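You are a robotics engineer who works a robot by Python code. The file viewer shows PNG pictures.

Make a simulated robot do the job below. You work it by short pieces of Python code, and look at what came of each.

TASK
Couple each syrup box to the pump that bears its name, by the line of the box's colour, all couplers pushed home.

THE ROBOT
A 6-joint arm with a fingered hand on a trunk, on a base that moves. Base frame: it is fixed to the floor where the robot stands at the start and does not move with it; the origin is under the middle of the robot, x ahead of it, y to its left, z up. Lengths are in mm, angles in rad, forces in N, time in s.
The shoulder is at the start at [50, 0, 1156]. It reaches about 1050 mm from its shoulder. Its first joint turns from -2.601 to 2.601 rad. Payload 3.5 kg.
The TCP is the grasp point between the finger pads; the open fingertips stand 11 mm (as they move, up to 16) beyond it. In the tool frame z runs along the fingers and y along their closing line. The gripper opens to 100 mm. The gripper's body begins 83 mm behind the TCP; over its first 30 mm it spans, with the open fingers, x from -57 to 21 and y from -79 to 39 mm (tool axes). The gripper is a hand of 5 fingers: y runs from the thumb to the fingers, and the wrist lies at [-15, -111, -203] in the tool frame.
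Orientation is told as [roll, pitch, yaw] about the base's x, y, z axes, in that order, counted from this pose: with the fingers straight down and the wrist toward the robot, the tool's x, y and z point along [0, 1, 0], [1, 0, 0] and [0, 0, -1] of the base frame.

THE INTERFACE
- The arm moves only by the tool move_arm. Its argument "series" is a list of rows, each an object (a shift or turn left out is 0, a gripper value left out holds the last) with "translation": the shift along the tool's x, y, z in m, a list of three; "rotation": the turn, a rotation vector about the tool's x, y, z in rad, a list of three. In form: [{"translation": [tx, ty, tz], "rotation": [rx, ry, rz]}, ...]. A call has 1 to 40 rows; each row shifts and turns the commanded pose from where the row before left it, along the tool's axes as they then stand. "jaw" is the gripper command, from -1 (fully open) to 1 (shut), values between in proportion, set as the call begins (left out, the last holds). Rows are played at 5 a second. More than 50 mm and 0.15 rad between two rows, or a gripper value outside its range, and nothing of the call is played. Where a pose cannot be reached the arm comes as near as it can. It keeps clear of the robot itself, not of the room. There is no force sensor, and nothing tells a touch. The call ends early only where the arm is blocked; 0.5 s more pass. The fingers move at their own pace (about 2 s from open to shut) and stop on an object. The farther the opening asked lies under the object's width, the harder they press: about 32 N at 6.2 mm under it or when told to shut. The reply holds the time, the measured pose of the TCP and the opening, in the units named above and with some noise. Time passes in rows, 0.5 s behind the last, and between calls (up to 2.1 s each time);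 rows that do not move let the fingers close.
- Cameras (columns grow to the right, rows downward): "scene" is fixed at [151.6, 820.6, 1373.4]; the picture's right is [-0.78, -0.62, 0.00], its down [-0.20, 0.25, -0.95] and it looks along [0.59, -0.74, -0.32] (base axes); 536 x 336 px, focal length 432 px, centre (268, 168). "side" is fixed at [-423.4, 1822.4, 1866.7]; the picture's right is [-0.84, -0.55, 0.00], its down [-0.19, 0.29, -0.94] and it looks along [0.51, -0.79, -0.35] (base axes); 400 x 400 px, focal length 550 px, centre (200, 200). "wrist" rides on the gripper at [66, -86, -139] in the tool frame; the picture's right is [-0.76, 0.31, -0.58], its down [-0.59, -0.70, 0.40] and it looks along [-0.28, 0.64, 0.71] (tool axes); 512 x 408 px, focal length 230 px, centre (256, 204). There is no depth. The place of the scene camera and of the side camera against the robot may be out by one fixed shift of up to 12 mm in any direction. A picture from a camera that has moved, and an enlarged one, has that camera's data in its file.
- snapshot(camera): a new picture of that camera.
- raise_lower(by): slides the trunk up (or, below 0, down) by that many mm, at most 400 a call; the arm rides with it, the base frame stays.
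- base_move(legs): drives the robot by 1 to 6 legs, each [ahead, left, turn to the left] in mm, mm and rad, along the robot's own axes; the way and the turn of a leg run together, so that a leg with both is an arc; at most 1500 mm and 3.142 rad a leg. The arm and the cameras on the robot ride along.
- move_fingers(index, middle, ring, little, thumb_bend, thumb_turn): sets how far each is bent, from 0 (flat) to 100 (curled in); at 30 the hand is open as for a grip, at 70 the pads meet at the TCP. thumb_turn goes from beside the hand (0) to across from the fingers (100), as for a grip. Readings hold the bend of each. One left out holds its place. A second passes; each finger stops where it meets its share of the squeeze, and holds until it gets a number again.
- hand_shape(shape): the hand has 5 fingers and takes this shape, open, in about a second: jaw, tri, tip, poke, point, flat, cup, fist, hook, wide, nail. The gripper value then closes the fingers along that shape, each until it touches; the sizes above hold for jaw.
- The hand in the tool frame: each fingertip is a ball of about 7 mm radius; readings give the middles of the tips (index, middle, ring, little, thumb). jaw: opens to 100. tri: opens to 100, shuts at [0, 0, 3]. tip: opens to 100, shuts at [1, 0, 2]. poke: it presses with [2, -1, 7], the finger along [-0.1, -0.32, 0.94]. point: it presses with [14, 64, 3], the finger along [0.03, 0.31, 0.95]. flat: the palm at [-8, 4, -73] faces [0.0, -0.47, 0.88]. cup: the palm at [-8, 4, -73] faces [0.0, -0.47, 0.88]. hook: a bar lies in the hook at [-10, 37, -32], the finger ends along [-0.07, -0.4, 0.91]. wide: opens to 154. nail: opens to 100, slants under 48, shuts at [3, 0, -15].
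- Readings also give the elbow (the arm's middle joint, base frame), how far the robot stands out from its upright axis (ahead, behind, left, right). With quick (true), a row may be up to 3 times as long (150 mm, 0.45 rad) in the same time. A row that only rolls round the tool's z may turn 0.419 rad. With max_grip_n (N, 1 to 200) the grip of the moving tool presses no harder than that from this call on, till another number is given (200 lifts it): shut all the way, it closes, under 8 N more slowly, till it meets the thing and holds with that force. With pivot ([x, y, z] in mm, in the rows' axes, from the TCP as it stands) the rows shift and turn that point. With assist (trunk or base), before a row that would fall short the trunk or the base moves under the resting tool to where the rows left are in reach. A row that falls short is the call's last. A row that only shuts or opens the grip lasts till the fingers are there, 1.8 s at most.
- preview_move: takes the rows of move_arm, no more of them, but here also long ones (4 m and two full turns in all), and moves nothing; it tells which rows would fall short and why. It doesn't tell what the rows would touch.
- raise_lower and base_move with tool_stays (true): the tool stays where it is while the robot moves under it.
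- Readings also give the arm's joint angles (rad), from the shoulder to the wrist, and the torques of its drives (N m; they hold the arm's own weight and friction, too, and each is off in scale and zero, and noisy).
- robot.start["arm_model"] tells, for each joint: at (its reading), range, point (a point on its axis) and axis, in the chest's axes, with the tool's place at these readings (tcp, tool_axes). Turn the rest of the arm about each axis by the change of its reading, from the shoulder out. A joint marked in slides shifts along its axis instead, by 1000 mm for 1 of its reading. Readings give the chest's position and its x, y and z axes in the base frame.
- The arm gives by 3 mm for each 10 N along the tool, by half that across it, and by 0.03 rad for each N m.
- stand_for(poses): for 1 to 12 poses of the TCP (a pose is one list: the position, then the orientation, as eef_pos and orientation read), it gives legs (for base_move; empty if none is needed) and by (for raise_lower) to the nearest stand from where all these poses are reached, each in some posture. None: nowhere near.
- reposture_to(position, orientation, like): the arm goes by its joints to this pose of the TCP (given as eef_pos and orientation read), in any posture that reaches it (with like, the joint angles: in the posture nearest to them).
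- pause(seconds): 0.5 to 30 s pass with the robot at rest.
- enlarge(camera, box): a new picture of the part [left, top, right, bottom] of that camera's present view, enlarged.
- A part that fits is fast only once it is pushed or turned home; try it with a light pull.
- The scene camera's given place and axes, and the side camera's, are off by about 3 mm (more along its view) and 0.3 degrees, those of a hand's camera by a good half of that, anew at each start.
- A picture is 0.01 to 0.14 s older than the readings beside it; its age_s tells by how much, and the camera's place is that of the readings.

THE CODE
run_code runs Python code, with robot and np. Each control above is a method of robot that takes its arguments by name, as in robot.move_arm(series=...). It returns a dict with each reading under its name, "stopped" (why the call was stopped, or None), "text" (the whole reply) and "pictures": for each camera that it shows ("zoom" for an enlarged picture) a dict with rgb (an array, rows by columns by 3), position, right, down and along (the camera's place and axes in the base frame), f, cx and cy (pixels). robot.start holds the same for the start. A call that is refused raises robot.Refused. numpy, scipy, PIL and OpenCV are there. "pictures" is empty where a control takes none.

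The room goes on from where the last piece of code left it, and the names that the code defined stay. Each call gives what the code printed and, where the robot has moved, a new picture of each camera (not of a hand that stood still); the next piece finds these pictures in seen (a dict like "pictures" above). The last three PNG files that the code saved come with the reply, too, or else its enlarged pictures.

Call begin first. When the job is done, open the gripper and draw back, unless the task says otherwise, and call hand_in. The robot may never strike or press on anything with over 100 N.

Request:
begin()

```text
The code runs in /workdir/runs/start0.
clock: 0.0
eef_pos: [547.5, -523.5, 1296.8]
orientation: [0.0, -0.002, -0.001]
grip_width: 100.2
shape: jaw
bend: [30.0, 30.0, 30.0, 30.0, 30.0, 98.0]
fingertips: [[6.6, 55.5, -0.5], [-10.9, 57.5, 4.5], [-28.2, 57.2, 0.7], [-43.2, 53.4, -21.0], [0.1, -57.8, 2.9]]
joint angles: [0.946, 2.049, 0.0, 0.267, 0.51, -1.625, -0.805]
joint torques: [-0.31, 14.92, 1.09, 14.01, 1.08, 0.26, 0.05]
elbow: [386.8, -463.9, 1453.0]
trunk travel left (down, up): [-651.0, 59.0]
robot x, y, heading: [-1.8, 0.6, -0.001]
stands out: [619.0, 310.0, 310.0, 590.0]
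chest position: [-1.5, -0.3, 1156.4]
chest axes: [[1.0, 0.0, 0.001], [0.0, 1.0, 0.0005], [-0.001, -0.0005, 1.0]]
at 0 s; pictures: scene, wrist, side
```

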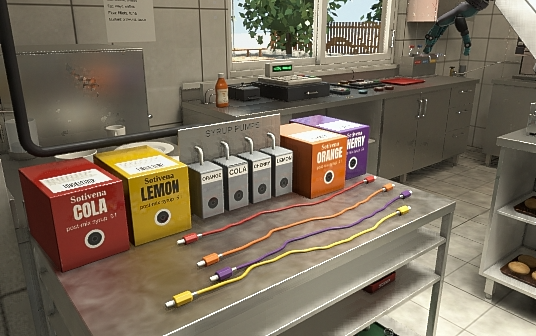

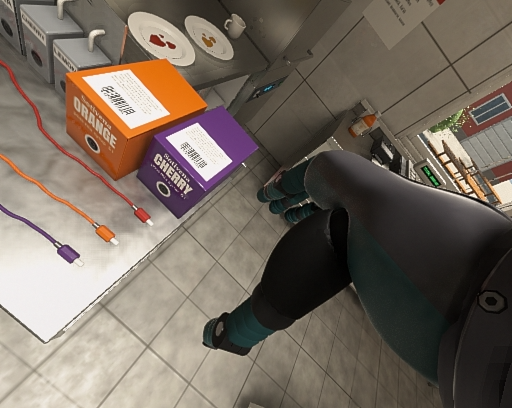

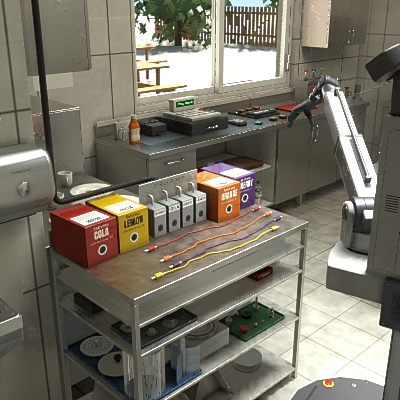

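```python
print(robot.start.keys())
print(robot.start['arm_model'])
for k,v in robot.start['pictures'].items():
    print(k,{a:b for a,b in v.items() if a!='rgb'})
from PIL import Image
a=robot.enlarge(camera='scene',box=[170,110,320,230])
b=robot.enlarge(camera='scene',box=[10,140,210,320])
c=robot.enlarge(camera='scene',box=[270,100,430,230])
print(a['text'])
print(a['pictures']['zoom']['rgb'].shape)
```

```text
dict_keys(['stopped', 'text', 'clock', 'eef_pos', 'orientation', 'grip_width', 'shape', 'bend', 'fingertips', 'joint angles', 'joint torques', 'elbow', 'trunk travel left (down, up)', 'robot x, y, heading', 'stands out', 'chest position', 'chest axes', 'pictures', 'arm_model'])
{'at': [0.94544, 2.04919, 0.0, 0.26651, 0.51051, -1.62577, -0.80477], 'range': [[-2.56563, 2.56563], [0.66323, 2.40855], [0.0, 0.0], [0.0, 0.33161], [-2.86234, 2.86234], [-2.00713, 2.00713], [-3.00197, 3.00197]], 'point': [[51.0, 0.5, -129.7], [51.1, 0.6, 0.3], [238.3, -258.4, 166.0], [387.3, -464.5, 297.8], [387.3, -464.5, 297.8], [439.4, -536.5, 343.9], [478.4, -536.5, 291.9]], 'axis': [[-0.001, -0.0005, -1.0], [-0.8107, -0.5854, 0.0011], [0.0, 0.0, 0.0], [0.5201, -0.7195, 0.4603], [0.5201, -0.7195, 0.4603], [-0.5761, -0.6934, -0.4328], [0.6011, -0.0005, -0.7992]], 'slides': [False, False, False, True, False, False, False], 'tcp': [550.4, -521.6, 140.8], 'tool_axes': [[0.0001, 1.0, -0.0005], [1.0, -0.0001, -0.0009], [-0.0009, -0.0005, -1.0]]}
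scene {'position': array([ 151.6,  820.6, 1373.4]), 'right': array([-0.7849, -0.6196,  0.    ]), 'down': array([-0.1977,  0.2505, -0.9477]), 'along': array([ 0.5872, -0.7438, -0.3191]), 'f': 432.0, 'cx': 268.0, 'cy': 168.0, 'age_s': 0.096}
wrist {'position': array([ 460.9, -457.7, 1436.3]), 'right': array([ 0.3078, -0.7556,  0.5783]), 'down': array([-0.7017, -0.5907, -0.3983]), 'along': array([ 0.6426, -0.2832, -0.712 ]), 'f': 229.9, 'cx': 256.0, 'cy': 204.0, 'age_s': 0.035}
side {'position': array([-423.4, 1822.4, 1866.7]), 'right': array([-0.838 , -0.5457,  0.    ]), 'down': array([-0.1907,  0.2929, -0.9369]), 'along': array([ 0.5113, -0.7851, -0.3495]), 'f': 549.5, 'cx': 200.0, 'cy': 200.0, 'age_s': 0.074}
2.80 times; it has an f, cx and cy of its own
(336, 536, 3)
at 0 s; pictures: 002_zoom.png, 003_zoom.png, 004_zoom.png
```

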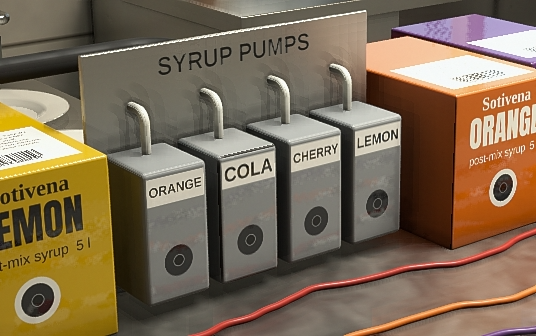

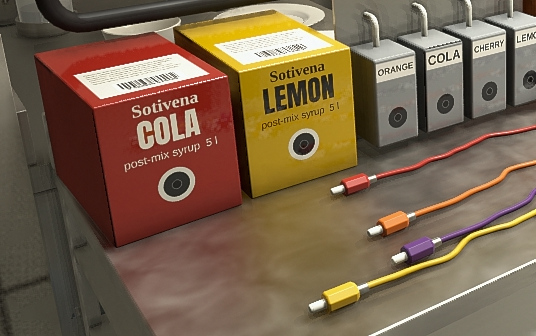

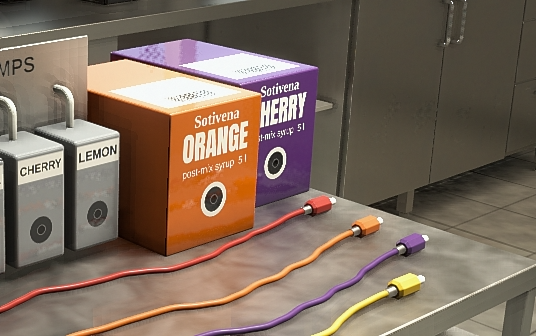

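```python
import numpy as np, cv2
from PIL import Image
np.set_printoptions(precision=3,suppress=True,linewidth=150)
def ray(p,u,v):
    d=np.array(p['along'])+np.array(p['right'])*(u-p['cx'])/p['f']+np.array(p['down'])*(v-p['cy'])/p['f']
    return np.array(p['position'],float),d/np.linalg.norm(d)
def tri(*obs):
    A=np.zeros((3,3));b=np.zeros(3);rs=[]
    for p,u,v in obs:
        o,d=ray(p,u,v);M=np.eye(3)-np.outer(d,d);A+=M;b+=M@o;rs.append((o,M))
    x=np.linalg.solve(A,b)
    return x,[round(float(np.linalg.norm(M@(x-o))),1) for o,M in rs]
def hit(p,u,v,ax,val):
    o,d=ray(p,u,v);t=(val-o[ax])/d[ax];return o+t*d
def proj(p,x):
    d=np.array(x)-np.array(p['position']);z=d@p['along']
    return np.array([p['cx']+p['f']*(d@p['right'])/z,p['cy']+p['f']*(d@p['down'])/z])
def zoom(cam,box):
    return robot.enlarge(camera=cam,box=[int(b) for b in box])['pictures']['zoom']
def save(p,name,s=1):
    im=p['rgb'] if isinstance(p,dict) else p
    if s!=1: im=cv2.resize(im,None,fx=s,fy=s,interpolation=cv2.INTER_CUBIC)
    Image.fromarray(im).save(name)
S1=zoom('scene',[150,225,250,315]);S2=zoom('scene',[345,165,435,222]);D1=zoom('side',[130,225,200,295])
save(S1,'a.png',2);save(S2,'b.png',2);save(D1,'c.png',2)
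```

```text
at 0 s; pictures: a.png, b.png, c.png
```

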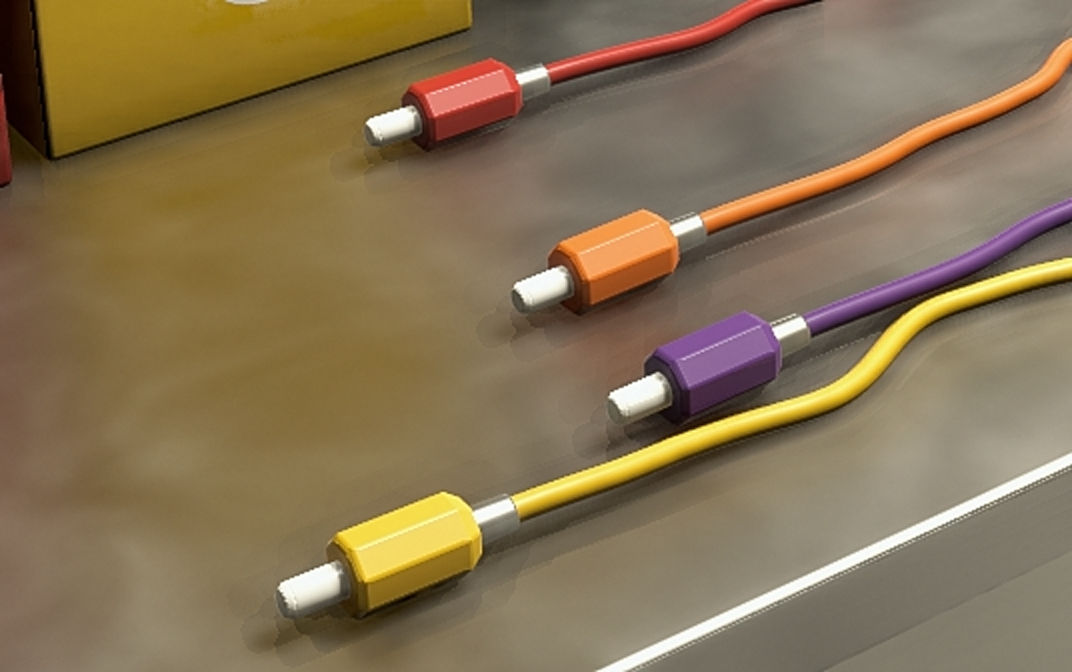

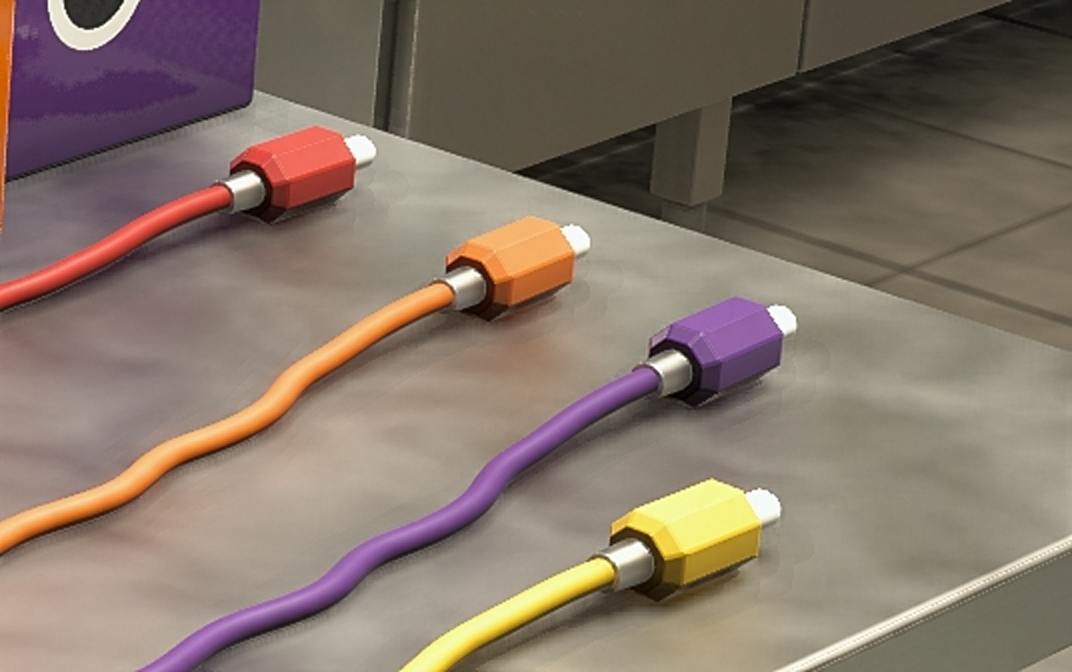

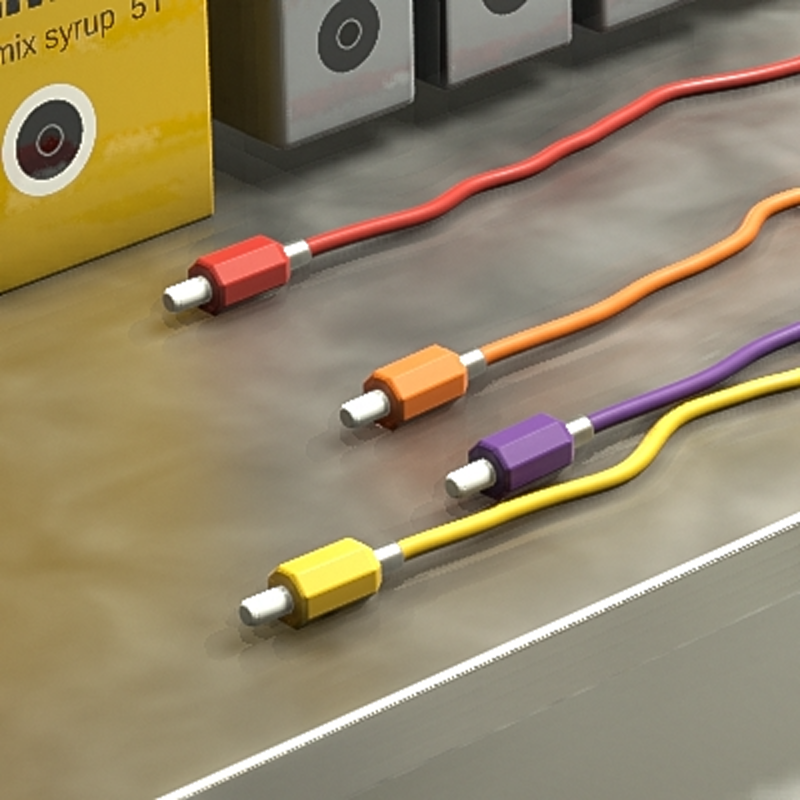

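```python
W0=zoom('wrist',[0,110,240,300]);save(W0,'a.png',2)
print(W0['rgb'].shape)
P=robot.start['pictures']
print(tri((S1,366/2,131/2),(D1,165/2,300/2)))
print(tri((S1,279/2,603/2),(D1,242/2,614/2)))
print(tri((P['scene'],370,178),(P['wrist'],142,215)))
print(tri((P['scene'],388,187),(P['wrist'],104,233)))
print(tri((P['scene'],405,194),(P['wrist'],68,254)))
print('orange port',tri((P['scene'],329,177),(P['wrist'],92,143)))
print('cherry port',tri((P['scene'],352,162),(P['wrist'],162,187)))
```

```text
(408, 512, 3)
(array([872.921, 247.5  , 887.915]), [0.5, 0.5])
(array([706.985, 416.315, 887.542]), [0.0, 0.0])
(array([ 707.62 , -423.199,  892.815]), [2.8, 2.8])
(array([ 630.835, -389.289,  890.436]), [2.7, 2.7])
(array([ 567.027, -368.005,  889.745]), [3.8, 3.8])
orange port (array([ 763.949, -252.958,  932.328]), [1.5, 1.5])
cherry port (array([ 773.964, -419.145,  935.158]), [2.6, 2.6])
at 0 s; pictures: a.png
```

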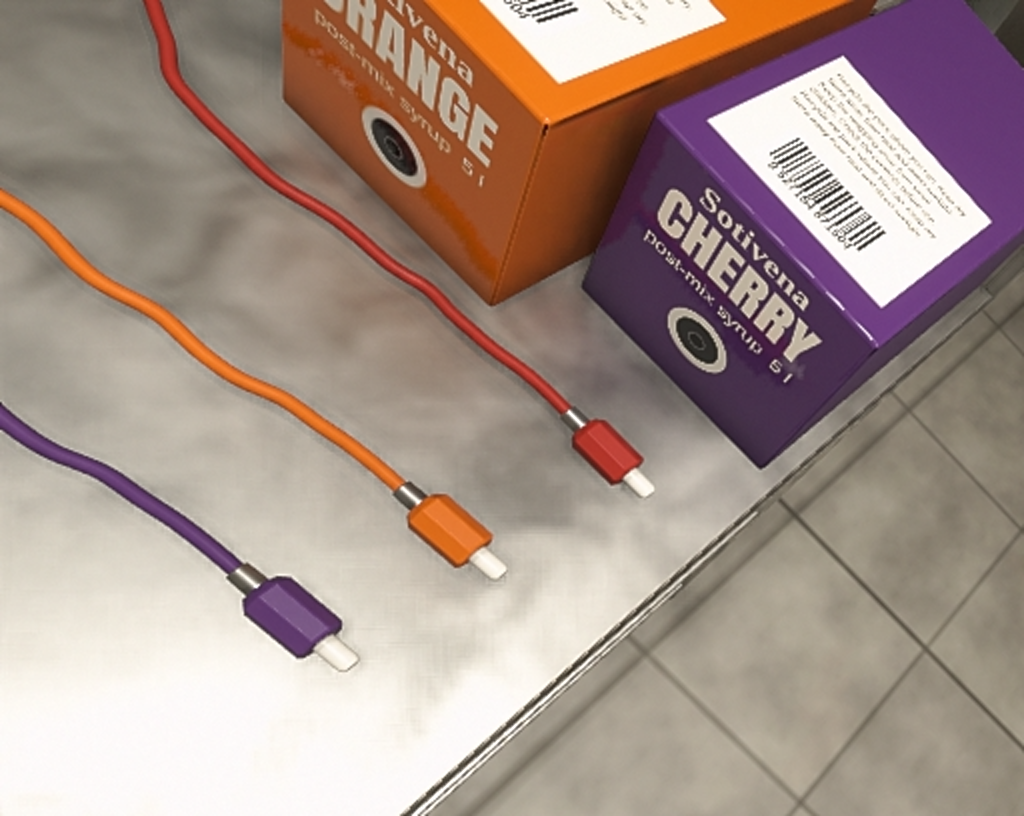

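```python
sc=P['scene']
for n,(u,v) in dict(tab_near_right=(455,203),tab_edge=(172,333),cola_bl=(62,271),cola_br=(129,251),lem_bl=(136,245),lem_br=(191,230),or_bl=(310,199),or_br=(344,188),ch_br=(366,174),tab_left=(30,240),tabl2=(80,335)).items():
    print(n,hit(sc,u,v,2,877))
for n,(u,v) in dict(redL=(190,239),orL=(211,259),puL=(224,273),yeL=(183,298),redR=(370,179),orR=(388,187),puR=(405,194),yeR=(403,210)).items():
    print(n,hit(sc,u,v,2,889))
def ortho(p,z,x0,x1,y0,y1,s=1.0):
    # picture: up=+x, left=+y
    xs=np.arange(x1,x0,-1/s);ys=np.arange(y1,y0,-1/s)
    X,Y=np.meshgrid(xs,ys,indexing='ij')
    d=np.stack([X,Y,np.full_like(X,z)],-1)-p['position']
    zz=d@p['along'];u=p['cx']+p['f']*(d@p['right'])/zz;v=p['cy']+p['f']*(d@p['down'])/zz
    u[zz<0]=-1
    return cv2.remap(p['rgb'],(u-0.5).astype(np.float32),(v-0.5).astype(np.float32),cv2.INTER_CUBIC)
save(ortho(sc,880,350,1250,-600,650,0.9),'a.png')
```

```text
tab_near_right [ 441.784 -422.918  877.   ]
tab_edge [651.676 448.568 877.   ]
cola_bl [984.322 466.674 877.   ]
cola_br [945.716 329.025 877.   ]
lem_bl [956.991 302.016 877.   ]
lem_br [913.716 168.993 877.   ]
or_bl [ 788.54  -187.397  877.   ]
or_br [ 753.288 -329.823  877.   ]
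ch_br [ 758.759 -495.432  877.   ]
tab_left [1178.293  445.273  877.   ]
tabl2 [768.863 547.347 877.   ]
redL [862.023 217.969 889.   ]
orL [757.757 251.644 889.   ]
puL [697.403 274.166 889.   ]
yeL [698.41  382.518 889.   ]
redR [ 711.661 -426.583  889.   ]
orR [ 635.592 -394.348  889.   ]
puR [ 571.929 -370.92   889.   ]
yeR [ 531.709 -254.914  889.   ]
at 0 s; pictures: a.png
```

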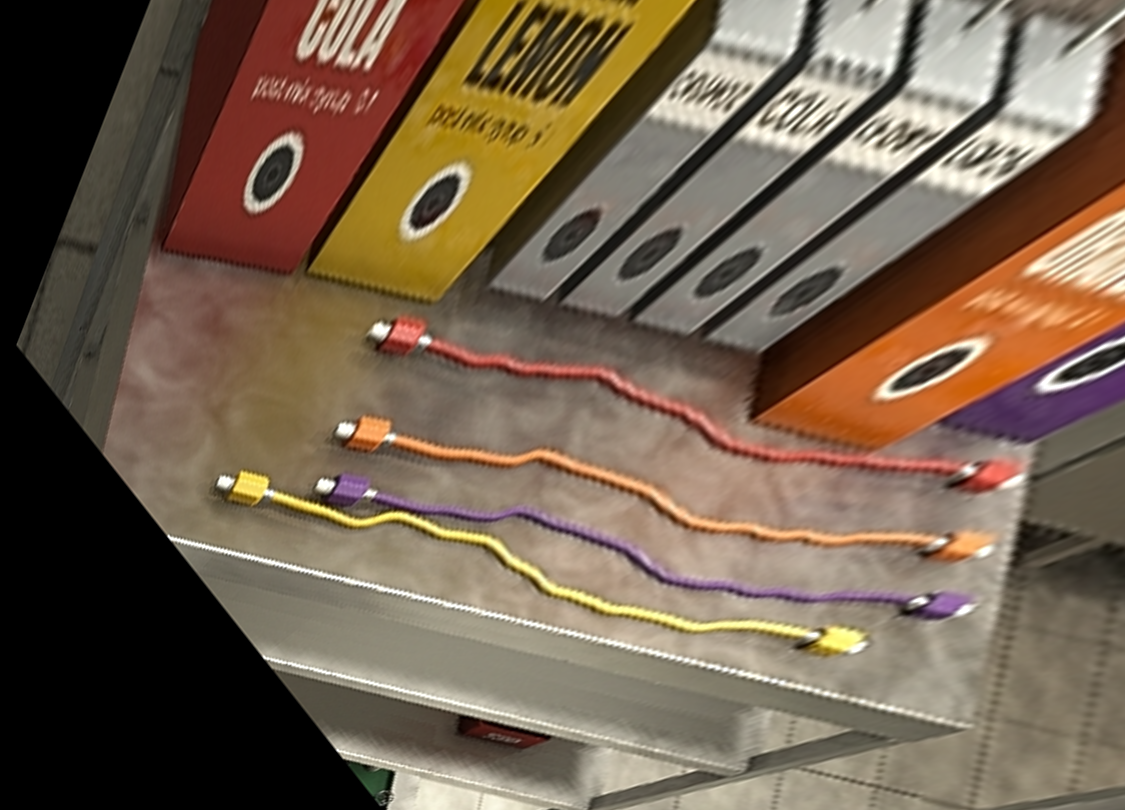

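```python
import time
from scipy.spatial.transform import Rotation as Rot
R0=np.array([[0,1,0],[1,0,0],[0,0,-1.]]).T
def o2R(o): return Rot.from_euler('xyz',o).as_matrix()@R0
def R2o(R): return Rot.from_matrix(R@R0.T).as_euler('xyz')
last=robot.start
def upd(r):
    global last
    last=r;return r
for sh in ['tri','tip','nail']:
    r=robot.hand_shape(shape=sh);print(sh,r['bend'],r['fingertips'],r['grip_width'])
    r=robot.move_arm(series=[{}]*5,jaw=0.55);print(sh,r['bend'],r['fingertips'],r['grip_width'])
    z=zoom('scene',[405,0,485,70]);z2=robot.snapshot(camera='wrist')['pictures']['wrist']
    im=np.zeros((408,536+512,3),np.uint8);im[:z['rgb'].shape[0],:z['rgb'].shape[1]]=z['rgb'];im[:,536:]=z2['rgb'];save(im,sh+'.png')
upd(r);print(r['text'])
```

```text
tri [31.0, 30.0, 90.0, 91.0, 29.0, 98.0] [[9.4, 54.7, 0.3], [-9.0, 56.3, 3.9], [-24.0, -14.6, -34.4], [-34.7, -13.1, -40.5], [0.1, -57.8, 2.9]] 99.9
tri [61.0, 61.0, 94.0, 96.0, 62.0, 100.0] [[8.5, 17.9, 3.5], [-9.4, 18.7, 3.6], [-22.8, -17.3, -40.5], [-32.6, -16.3, -49.1], [-0.5, -18.9, 3.3]] 20.8
tip [31.0, 88.0, 94.0, 96.0, 30.0, 99.0] [[0.7, 55.0, -0.2], [-8.6, -9.5, -29.2], [-22.8, -17.3, -40.5], [-32.6, -16.3, -49.1], [0.3, -57.1, 2.7]] 99.1
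tip [59.0, 91.0, 94.0, 96.0, 61.0, 100.0] [[0.2, 18.6, 4.3], [-8.6, -10.9, -31.2], [-22.8, -17.3, -40.5], [-32.6, -16.3, -49.1], [0.0, -19.2, 3.0]] 21.4
nail [31.0, 91.0, 94.0, 96.0, 30.0, 98.0] [[0.7, 54.7, -0.2], [-8.6, -10.9, -31.2], [-22.8, -17.3, -40.5], [-32.6, -16.3, -49.1], [-0.3, -56.2, 4.2]] 98.9
nail [72.0, 91.0, 93.0, 95.0, 48.0, 100.0] [[2.3, 17.7, -14.7], [-9.5, -11.2, -32.9], [-23.1, -16.7, -39.1], [-32.9, -16.1, -47.6], [1.7, -18.5, -15.1]] 22.5
clock: 11.9
eef_pos: [549.8, -521.7, 1296.6]
orientation: [0.001, -0.002, -0.001]
grip_width: 22.5
shape: nail
bend: [72.0, 91.0, 93.0, 95.0, 48.0, 100.0]
fingertips: [[2.3, 17.7, -14.7], [-9.5, -11.2, -32.9], [-23.1, -16.7, -39.1], [-32.9, -16.1, -47.6], [1.7, -18.5, -15.1]]
joint angles: [0.944, 2.049, 0.0, 0.267, 0.511, -1.625, -0.803]
joint torques: [-0.85, 15.1, 0.65, 13.95, 1.04, 0.27, 0.09]
elbow: [383.3, -465.3, 1450.8]
joints allow a turn about the tool's z of: [2.269, -0.175]
trunk travel left (down, up): [-651.0, 59.0]
robot x, y, heading: [-1.8, 0.6, -0.001]
stands out: [610.0, 310.0, 310.0, 590.0]
chest position: [-1.5, -0.3, 1156.4]
chest axes: [[1.0, 0.0, 0.001], [0.0, 1.0, 0.0005], [-0.001, -0.0005, 1.0]]
at 12 s; pictures: scene, wrist, side, tri.png, tip.png, nail.png
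```

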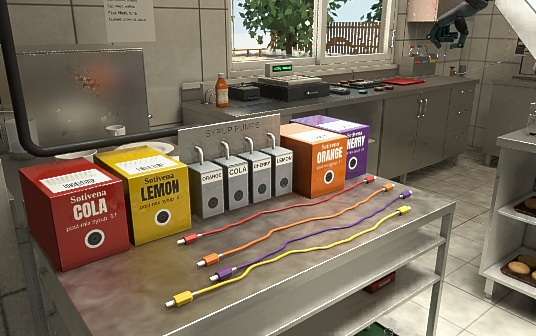

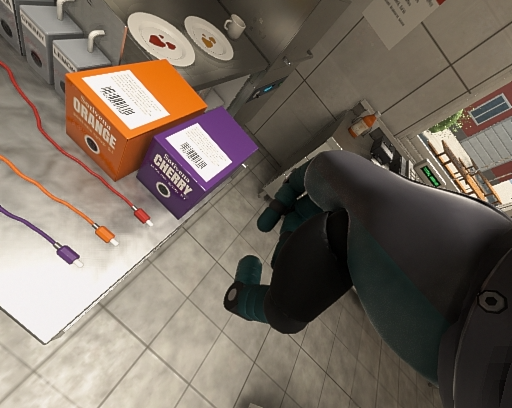

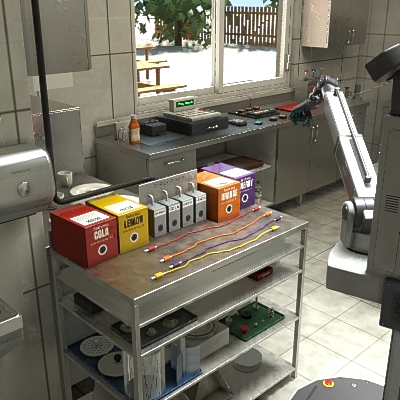

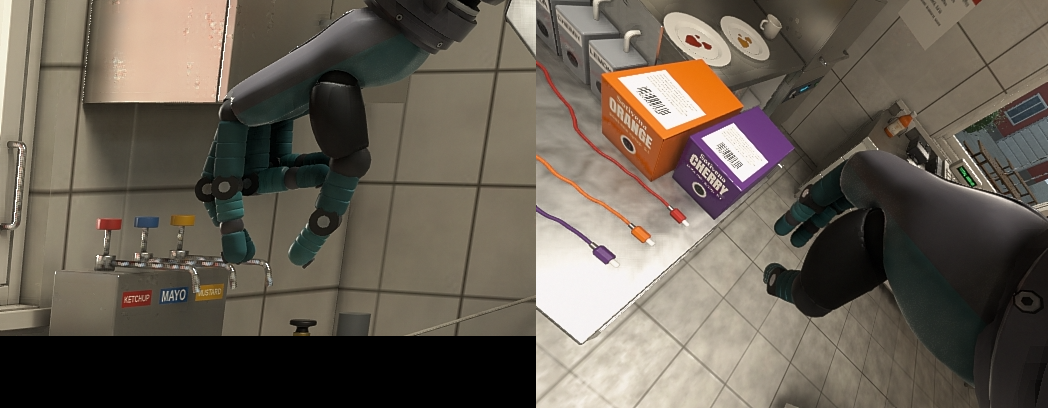

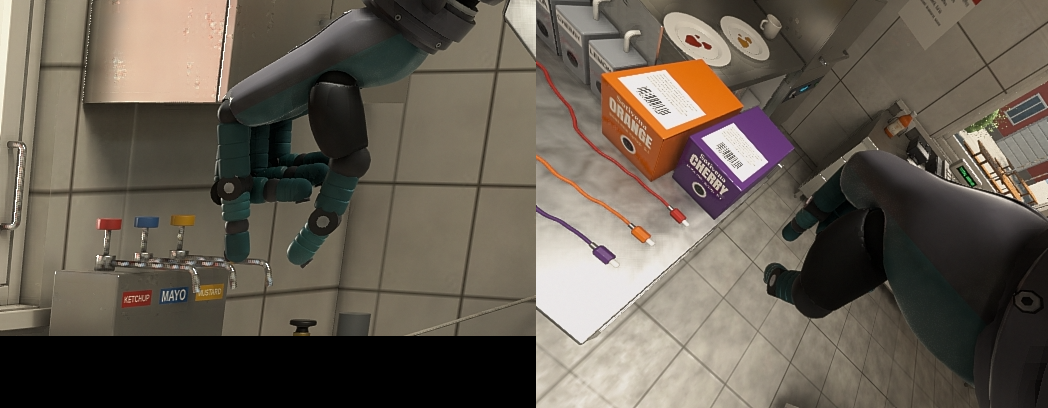

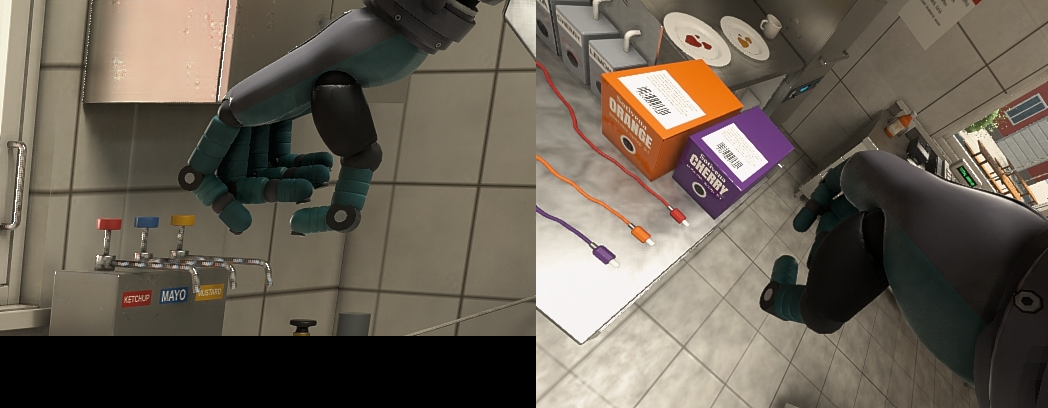

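```python
from scipy.optimize import least_squares
AM=robot.start['arm_model']
q0=np.array(AM['at']);RNG=np.array(AM['range']);PT=np.array(AM['point']);AX=np.array(AM['axis'])
T0=np.eye(4);T0[:3,:3]=np.array(AM['tool_axes']).T;T0[:3,3]=AM['tcp']
def fk(q):
    T=np.eye(4)
    for i in range(7):
        if i==2: continue
        E=np.eye(4);d=q[i]-q0[i]
        if i==3: E[:3,3]=AX[i]*d*1000
        else:
            R=Rot.from_rotvec(AX[i]/np.linalg.norm(AX[i])*d).as_matrix();E[:3,:3]=R;E[:3,3]=PT[i]-R@PT[i]
        T=T@E
    return T@T0
def chest(r=None):
    r=r or last
    C=np.eye(4);C[:3,:3]=np.array(r['chest axes']).T;C[:3,3]=r['chest position'];return C
def mkchest(x,y,h,z):
    C=np.eye(4);C[:3,:3]=Rot.from_euler('z',h).as_matrix();C[:3,3]=[x,y,z];return C
IDX=[0,1,3,4,5,6]
def ik(p,R,C,qs):
    Ci=np.linalg.inv(C);pl=Ci[:3,:3]@p+Ci[:3,3];Rl=Ci[:3,:3]@R
    def f(x):
        q=np.zeros(7);q[IDX]=x;T=fk(q)
        return np.r_[(T[:3,3]-pl)/300,Rot.from_matrix(T[:3,:3]@Rl.T).as_rotvec()]
    s=least_squares(f,np.array(qs)[IDX],method='lm');q=np.zeros(7);q[IDX]=s.x
    return q,np.abs(s.fun).max()
def margin(q):
    m=np.minimum(q-RNG[:,0],RNG[:,1]-q);m[3]*=3;return m[IDX]
r=robot.hand_shape(shape='tri')
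for i in range(6):
    r=upd(robot.pause(seconds=0.5));print(r['eef_pos'],r['orientation'],r['chest position'],r['robot x, y, heading'],(chest()@fk(np.array(r['joint angles'])))[:3,3])
print(type(r['eef_pos']),r['pictures'].keys())
TH=np.radians(-13.5)
def setframe(th):
    global TH,A,B,Z,TF
    TH=th;A=np.array([np.cos(TH),np.sin(TH),0]);B=np.array([-np.sin(TH),np.cos(TH),0]);Z=np.array([0,0,1.]);TF=np.array([A,B,Z]).T
setframe(TH)
def W(a,b,z): return TF@np.array([a,b,z],float)
def T_(p): return TF.T@np.array(p,float)
def G(head,tilt,roll=0):
    # head: direction of tool +x in the table frame (deg, 0=+a, 90=+b); tilt: the hand leans back toward -x
    h=np.radians(head);x=np.array([np.cos(h),np.sin(h),0]);z=np.array([0,0,-1.]);y=np.cross(z,x)
    R=TF@np.array([x,y,z]).T
    return R@Rot.from_euler('x',np.radians(roll)).as_matrix()@Rot.from_euler('y',np.radians(tilt)).as_matrix()
print(G(0,20), TF.T@G(0,20)@np.array([-15,-111,-203]))
for ba,bb in [(100,200),(50,200),(0,200)]:
    C=mkchest(*W(ba,bb,0)[:2],TH,1200)
    print('base',ba,bb)
    for n,p,R in [('redL',(787,413,889),G(90,20)),('yelL',(589,535,889),G(90,20)),('cola',(830,612,932),G(0,20)),('pump',(850,230,932),G(0,20)),('cherry',(830,-226,932),G(0,20)),('redR',(787,-248,889),G(90,0)),('stage',(650,100,889),G(180,0)),('yelR A',(576,-123,889),G(-90,20))]:
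        for qs in ([0,1.4,0,0.2,0,-1,0],):
            q,e=ik(W(*p),R,C,qs);print(n,q,round(e,4),margin(q).min().round(2))
```

```text
[549.8, -521.7, 1296.6] [0.001, -0.002, -0.001] [-1.5, -0.3, 1156.4] [-1.8, 0.6, -0.001] [ 549.984 -521.616 1297.691]
[549.8, -521.7, 1296.6] [0.001, -0.002, -0.001] [-1.5, -0.3, 1156.4] [-1.8, 0.6, -0.001] [ 549.984 -521.616 1297.691]
[549.8, -521.7, 1296.6] [0.001, -0.002, -0.001] [-1.5, -0.3, 1156.4] [-1.8, 0.6, -0.001] [ 549.984 -521.616 1297.691]
[549.8, -521.7, 1296.6] [0.001, -0.002, -0.001] [-1.5, -0.3, 1156.4] [-1.8, 0.6, -0.001] [ 549.984 -521.616 1297.691]
[549.9, -521.7, 1296.6] [0.001, -0.002, -0.001] [-1.5, -0.3, 1156.4] [-1.8, 0.6, -0.001] [ 549.984 -521.616 1297.691]
[549.8, -521.7, 1296.6] [0.001, -0.002, -0.001] [-1.5, -0.3, 1156.4] [-1.8, 0.6, -0.001] [ 549.984 -521.616 1297.691]
<class 'list'> dict_keys([])
[[ 0.914 -0.233  0.333]
 [-0.219 -0.972 -0.08 ]
 [ 0.342  0.    -0.94 ]] [-83.525 111.    185.627]
base 100 200
redL [-0.241  1.343  0.     0.075  0.205 -0.639  0.239] 0.0 0.22
yelL [-0.655  1.276  0.    -0.049 -0.276 -0.584  0.949] 0.0 -0.15
cola [-0.72   1.468  0.     0.317 -0.69  -1.684  2.406] 0.0 0.04
pump [-0.225  1.442  0.     0.157 -0.727 -1.34   2.05 ] 0.0 0.47
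cherry [ 0.487  1.449  0.     0.199 -0.534 -0.914  1.417] 0.0 0.4
redR [ 0.724  1.418  0.     0.228  0.506 -0.967 -0.919] 0.0 0.31
stage [ 0.391  1.379  0.     0.086  0.593 -1.643 -1.999] 0.0 0.26
yelR A [ 0.421  1.361  0.     0.121 -0.539 -1.845 -3.463] 0.0 -0.46
base 50 200
redL [-0.221  1.362  0.     0.122  0.221 -0.661  0.213] 0.0 0.37
yelL [-0.588  1.301  0.    -0.01  -0.192 -0.593  0.825] 0.0 -0.03
cola [-0.681  1.473  0.     0.355 -0.698 -1.662  2.372] 0.0 -0.07
pump [-0.208  1.451  0.     0.205 -0.725 -1.337  2.031] 0.0 0.38
cherry [ 0.454  1.457  0.     0.243 -0.549 -0.937  1.447] 0.0 0.27
redR [ 0.679  1.426  0.     0.266  0.483 -0.953 -0.866] 0.0 0.2
stage [ 0.359  1.394  0.     0.132  0.601 -1.638 -1.965] 0.0 0.37
yelR A [ 0.389  1.376  0.     0.166 -0.527 -1.874 -3.442] 0.0 -0.44
base 0 200
redL [-0.204  1.377  0.     0.17   0.234 -0.68   0.193] 0.0 0.48
yelL [-0.532  1.323  0.     0.031 -0.123 -0.607  0.725] 0.0 0.09
cola [-0.645  1.477  0.     0.394 -0.704 -1.643  2.342] 0.0 -0.19
pump [-0.194  1.459  0.     0.254 -0.723 -1.333  2.015] 0.0 0.23
cherry [ 0.426  1.464  0.     0.288 -0.56  -0.958  1.472] 0.0 0.13
redR [ 0.638  1.433  0.     0.305  0.461 -0.941 -0.819] 0.0 0.08
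stage [ 0.332  1.406  0.     0.178  0.607 -1.633 -1.935] 0.0 0.37
yelR A [ 0.361  1.389  0.     0.212 -0.516 -1.899 -3.424] 0.0 -0.42
at 16 s; pictures: scene, wrist, side
```

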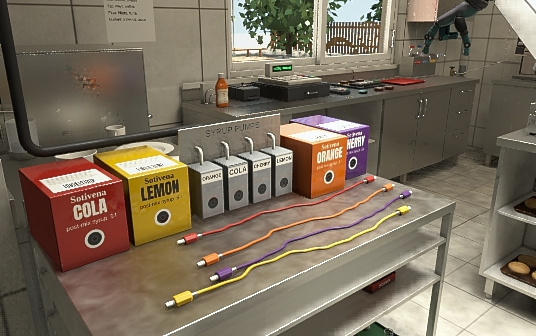

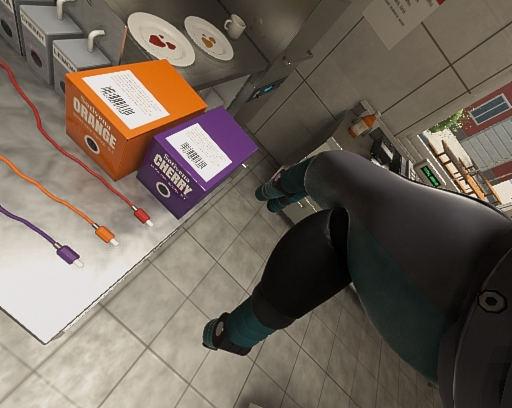

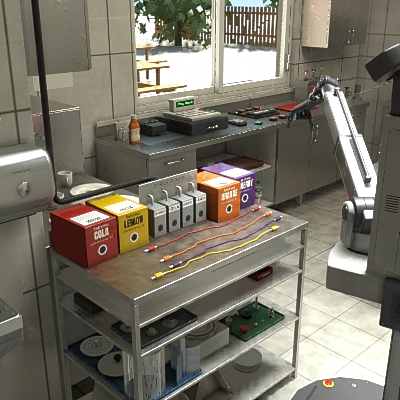

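```python
def pose(r=None):
    r=r or last
    return np.array(r['eef_pos'],float),o2R(r['orientation'])
def rows_to(p0,R0_,p1,R1,step=30,rstep=0.1):
    rv=Rot.from_matrix(R0_.T@R1).as_rotvec()
    n=max(1,int(np.ceil(max(np.linalg.norm(p1-p0)/step,np.linalg.norm(rv)/rstep))))
    rows=[];ps=[]
    for i in range(n):
        Ri=R0_@Rot.from_rotvec(rv*i/n).as_matrix()
        rows.append({'translation':list(map(float,Ri.T@(p1-p0)/n/1000)),'rotation':list(map(float,rv/n))})
        ps.append((p0+(p1-p0)*(i+1)/n,R0_@Rot.from_rotvec(rv*(i+1)/n).as_matrix()))
    return rows,ps
def check(ps,C=None,q=None):
    C=chest() if C is None else C;q=np.array(last['joint angles']) if q is None else q;m=9;qs=[]
    for p,R in ps:
        q,e=ik(p,R,C,q);m=min(m,margin(q).min() if e<1e-3 else -9);qs.append(q)
    return m,np.array(qs)
def status(r=None):
    r=r or last;p,R=pose(r)
    print('t',r['clock'],'abz',T_(p).round(1),'w',r['grip_width'],'q',np.array(r['joint angles']).round(2),'stopped',r['stopped'])
def go(p,R=None,step=30,rstep=0.1,force=False,quiet=False,**kw):
    p0,Rc=pose();R=Rc if R is None else R;p=np.array(p,float)
    rows,ps=rows_to(p0,Rc,p,R,step,rstep)
    m,qs=check(ps)
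    if m<0.01 and not force:
        print(qs);raise Exception('out of reach %.2f'%m)
    for i in range(0,len(rows),40):
        r=upd(robot.move_arm(series=rows[i:i+40],**kw))
        if r['stopped']: print('STOPPED',r['text']);break
    p1,R1=pose()
    if not quiet: status();print('   err',T_(p1-p).round(1),np.degrees(TF.T@Rot.from_matrix(R1@R.T).as_rotvec()).round(2))
    return r
def base_to(a,b,h=None,**kw):
    x,y,hh=last['robot x, y, heading'];legs=[]
    if h is not None and abs(h-hh)>0.01: legs.append([0,0,float(h-hh)]);hh=h
    d=W(a,b,0)[:2]-[x,y];c,s=np.cos(hh),np.sin(hh)
    if np.linalg.norm(d)>3: legs.append([float(c*d[0]+s*d[1]),float(-s*d[0]+c*d[1]),0])
    r=upd(robot.base_move(legs=legs,**kw));x,y,hh=r['robot x, y, heading'];print('base',T_([x,y,0]),hh,r['stopped']);status();return r
def wr(): return robot.snapshot(camera='wrist')['pictures']['wrist']
base_to(70,150,TH)
r=upd(robot.raise_lower(by=30));status()
go(W(620,-150,1150),G(90,0))
V=[wr()]
```

```text
base [ 75.633 153.6     0.   ] -0.229 None
t 18.2 abz [ 623.  -367.  1296.2] w 100.1 q [ 0.94  2.05  0.    0.27  0.51 -1.62 -0.8 ] stopped None
t 19.2 abz [ 624.  -366.2 1327.2] w 100.1 q [ 0.94  2.05  0.    0.27  0.51 -1.63 -0.8 ] stopped None
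t 21.6 abz [ 617.8 -149.9 1151.4] w 100.1 q [ 0.7   1.9   0.    0.05  0.4  -1.39 -0.66] stopped None
   err [-2.2  0.1  1.4] [ 0.   -0.06  0.32]
at 22 s; pictures: scene, wrist, side
```

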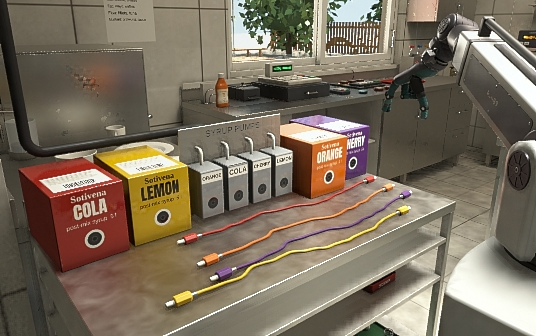

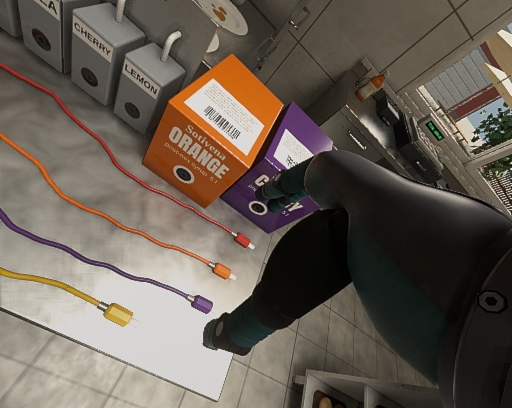

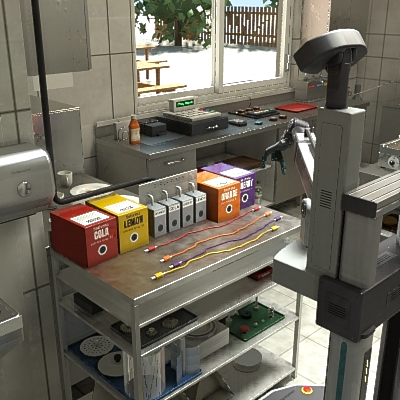

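```python
base_to(0,150)
V=[]
for i,(p,R) in enumerate([((660,-290,1020),G(90,0)),((680,-100,1020),G(90,0)),((690,70,1020),G(90,0)),((690,270,1020),G(90,0)),((690,450,1020),G(90,0))]):
    go(W(*p),R,jaw=0.4);robot.pause(seconds=0.5)
    V.append(zoom('wrist',[0,0,360,287]))
save(np.hstack([V[0]['rgb'],V[1]['rgb']]),'a.png',1.5);save(np.hstack([V[2]['rgb'],V[3]['rgb']]),'b.png',1.5);save(V[4],'c.png',1.5)
```

```text
base [  1.031 151.63    0.   ] -0.23 None
t 22.6 abz [ 546.9 -152.5 1150.8] w 100.1 q [ 0.69  1.9   0.    0.05  0.39 -1.39 -0.65] stopped None
t 24.7 abz [ 658.7 -289.6 1018.8] w 29.5 q [ 0.74  1.63  0.    0.2   0.46 -1.16 -0.82] stopped None
   err [-1.3  0.4 -1.2] [ 0.23  0.29 -0.08]
t 27.3 abz [ 679.9 -101.4 1021.4] w 29.2 q [ 0.48  1.64  0.    0.11  0.31 -1.06 -0.54] stopped None
   err [-0.1 -1.4  1.4] [-0.52 -0.4  -0.2 ]
t 29.6 abz [ 687.8   71.5 1020. ] w 29.2 q [ 0.19  1.64  0.    0.06  0.14 -1.01 -0.22] stopped None
   err [-2.2  1.5  0. ] [0.29 0.17 0.15]
t 32.6 abz [ 691.1  267.7 1019.9] w 29.2 q [-0.18  1.64  0.    0.06 -0.13 -1.01  0.22] stopped None
   err [ 1.1 -2.3 -0.1] [-0.11 -0.    0.04]
t 35.0 abz [ 690.9  452.1 1020.2] w 29.2 q [-0.48  1.64  0.    0.13 -0.33 -1.07  0.56] stopped None
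   err [0.9 2.1 0.2] [-0.17  0.   -0.08]
at 35 s; pictures: scene, wrist, side, a.png, b.png, c.png
```

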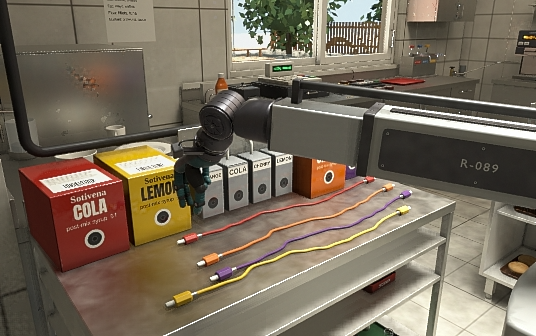

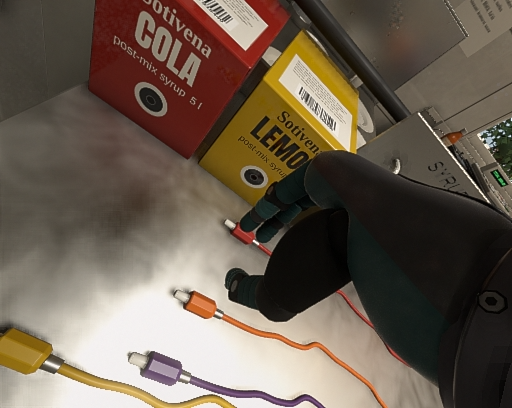

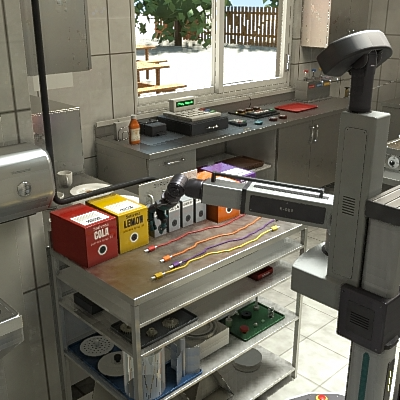

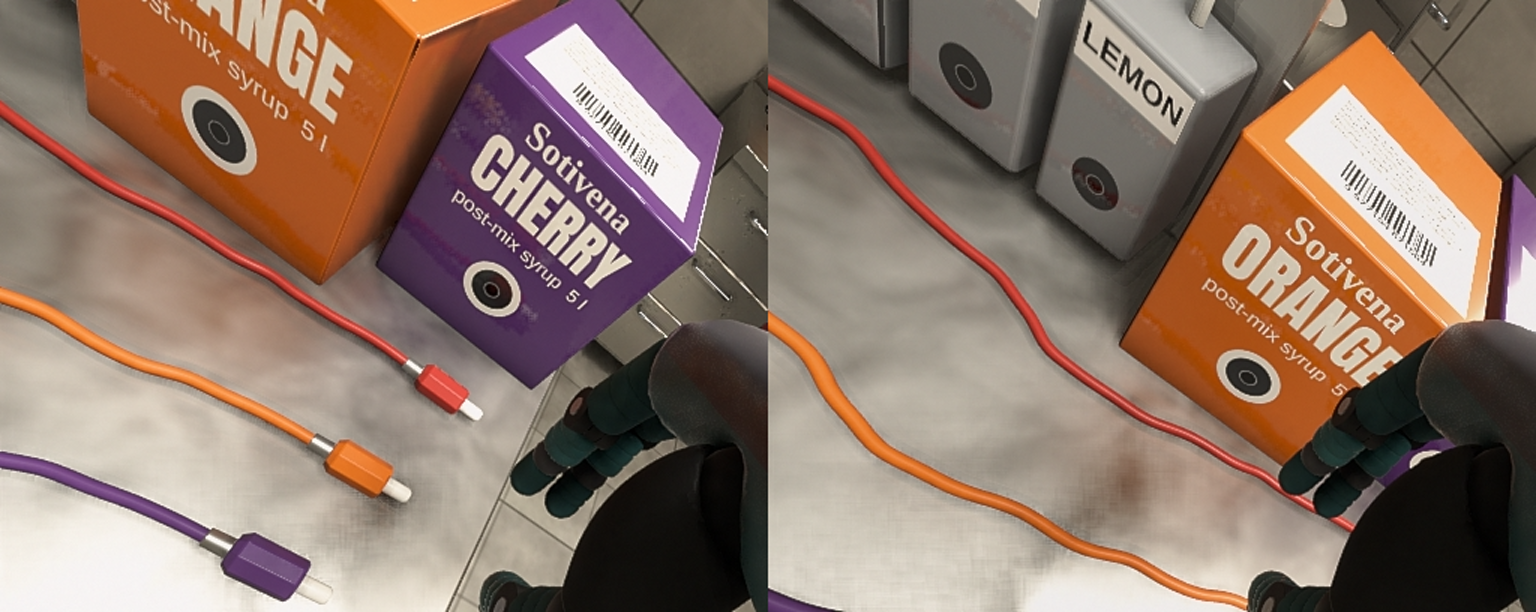

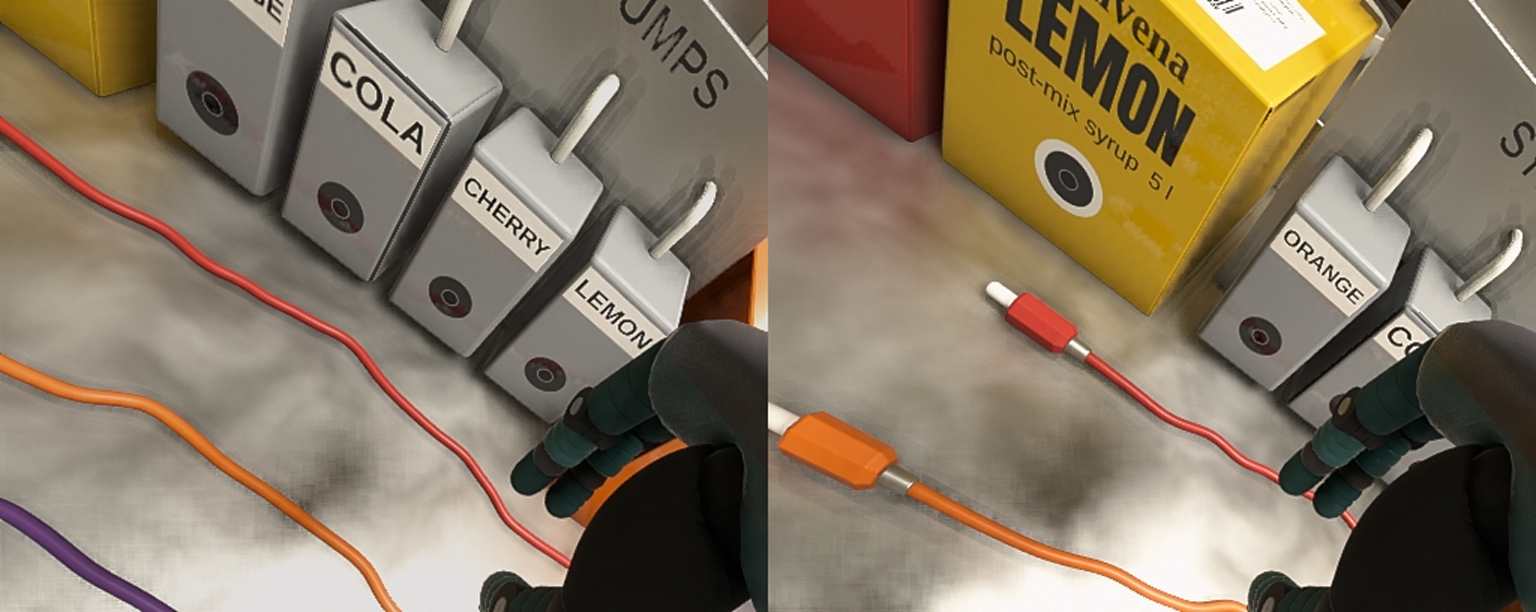

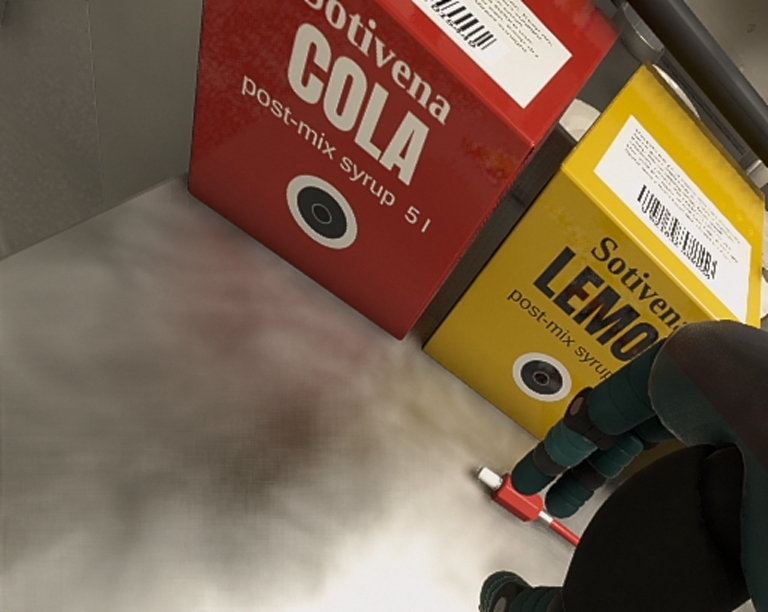

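```python
def o(i,u,v):
    if i in (1,3): u-=768
    return (V[i],u/1.5,v/1.5)
def tt(n,*obs):
    x,e=tri(*obs);print(n,T_(x).round(1),e);return x
sc=seen['scene'];sc0=P['scene']
tt('orange box',o(0,218,130),o(1,1248,377))
tt('lemon pump',o(1,1095,184),o(2,544,374))
tt('cherry pump',o(1,965,77),o(2,449,297))
tt('orange pump',o(2,212,103),o(3,1260,336))
tt('lemon box',o(3,1068,177),o(4,541,377))
tt('cherry box',o(0,492,289),(W0,698/2,340/2))
tt('orange box',o(0,218,130),(W0,394/2,146/2))
tt('orange bl',o(0,89,111),o(1,1120,343))
tt('orange br',o(0,319,284),(W0,493/2,304/2))
tt('orange tr',o(0,417,38),(W0,546/2,123/2))
tt('cherry bl',o(0,377,265),(W0,583/2,286/2))
tt('cherry br',o(0,531,388),(W0,762/2,467/2))
tt('lemon bl',o(3,944,160),o(4,424,347))
tt('lemon br',o(3,1149,315),o(2,103,96))
tt('cola br',o(3,912,141),o(4,402,339))
tt('red L tip',o(3,988,286),o(4,481,472))
tt('red R tip',o(0,480,416),(W0,650/2,493/2))
tt('red R ferr',o(0,407,363),(W0,565/2,411/2))
tt('or R tip',o(0,408,497),(W0,502/2,575/2))
tt('or R ferr',o(0,314,440),(W0,399/2,487/2))
for n,ob in [('cola bl',o(4,188,189)),('cola br',o(4,402,339))]: print(n,T_(hit(*ob,2,875)))
```

```text
orange box [801.4 -69.3 934.1] [0.5, 0.5]
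lemon pump [846.4  68.5 935.1] [0.2, 0.2]
cherry pump [845.5 148.2 935.1] [0.4, 0.4]
orange pump [844.1 307.2 936.5] [0.2, 0.2]
lemon box [845.8 447.6 934.9] [0.3, 0.3]
cherry box [ 846.8 -233.9  936.1] [0.6, 0.6]
orange box [796.5 -73.4 939.5] [0.5, 0.5]
orange bl [804.1   5.1 879.5] [0.3, 0.3]
orange br [ 801.4 -145.3  882.7] [0.5, 0.5]
orange tr [ 800.1 -145.5 1048.9] [0.2, 0.2]
cherry bl [ 846.2 -161.3  885.4] [0.6, 0.6]
cherry br [ 850.8 -307.1  880.7] [0.5, 0.5]
lemon bl [848.9 520.2 879.2] [1.4, 1.4]
lemon br [846.5 372.3 883.2] [0.3, 0.3]
cola br [842.1 535.2 881.2] [0.2, 0.2]
red L tip [782.8 442.2 891.7] [0.3, 0.3]
red R tip [ 785.7 -279.7  892.2] [0.6, 0.6]
red R ferr [ 782.  -218.9  896.2] [0.2, 0.2]
or R tip [ 705.6 -266.9  889.2] [0.7, 0.7]
or R ferr [ 698.9 -206.6  898.7] [0.3, 0.3]
cola bl [838.349 688.079 875.   ]
cola br [847.717 535.588 875.   ]
at 35 s; pictures: none, as the robot has not moved
```

```python
setframe(TH)
def look(x,size=86,cam='wrist',p=None):
    p=p or robot.snapshot(camera=cam)['pictures'][cam]
    u,v=proj(p,x);H,Wd=p['rgb'].shape[:2];w=size;h=size*H/Wd
    l=int(np.clip(u-w/2,0,Wd-w));t=int(np.clip(v-h/2,0,H-h-1))
    return zoom(cam,[l,t,l+w,t+int(round(h))])
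def rect(p,c,ex,ey,half=(25,25),s=10):
    # plane picture: columns along ex, rows along ey
    us=(np.arange(int(2*half[0]*s))+.5)/s-half[0];vs=(np.arange(int(2*half[1]*s))+.5)/s-half[1]
    U,Vv=np.meshgrid(us,vs);X=np.array(c)+U[...,None]*ex+Vv[...,None]*ey
    d=X-p['position'];zz=d@p['along'];u=p['cx']+p['f']*(d@p['right'])/zz;v=p['cy']+p['f']*(d@p['down'])/zz
    return cv2.remap(p['rgb'],(u-0.5).astype(np.float32),(v-0.5).astype(np.float32),cv2.INTER_CUBIC)
PORT={'colaB':W(841,610,935),'lemB':W(846,447.6,935),'orP':W(844,307.2,935.5),'colaP':W(845,227.7,935),'chP':W(845.5,148.2,935),'lemP':W(846.4,68.5,935),'orB':W(801.4,-69.3,935),'chB':W(847,-233.9,935)}
go(W(740,370,935),G(90,0));robot.pause(seconds=0.5)
z1=look(PORT['lemB']);z2=look(W(782,412,892),110)
go(W(640,395,935),G(90,10));robot.pause(seconds=0.5)
z3=look(W(680,420,892),130);z4=look(W(615,430,892),150)
save(np.hstack([z1['rgb'],z2['rgb']]),'a.png',1.5);save(np.hstack([z3['rgb'],z4['rgb']]),'b.png',1.5)
save(rect(z1,PORT['lemB'],-B,-Z),'c.png')
```

```text
t 36.9 abz [738.9 369.2 933.3] w 29.1 q [-0.33  1.49  0.    0.14 -0.25 -0.88  0.43] stopped None
   err [-1.1 -0.8 -1.7] [ 0.34 -0.11  0.09]
t 38.6 abz [638.6 395.8 936.6] w 29.1 q [-0.38  1.48  0.    0.04 -0.14 -0.82  0.5 ] stopped None
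   err [-1.4  0.8  1.6] [-0.32  0.   -0.14]
at 39 s; pictures: scene, wrist, side, a.png, b.png, c.png
```

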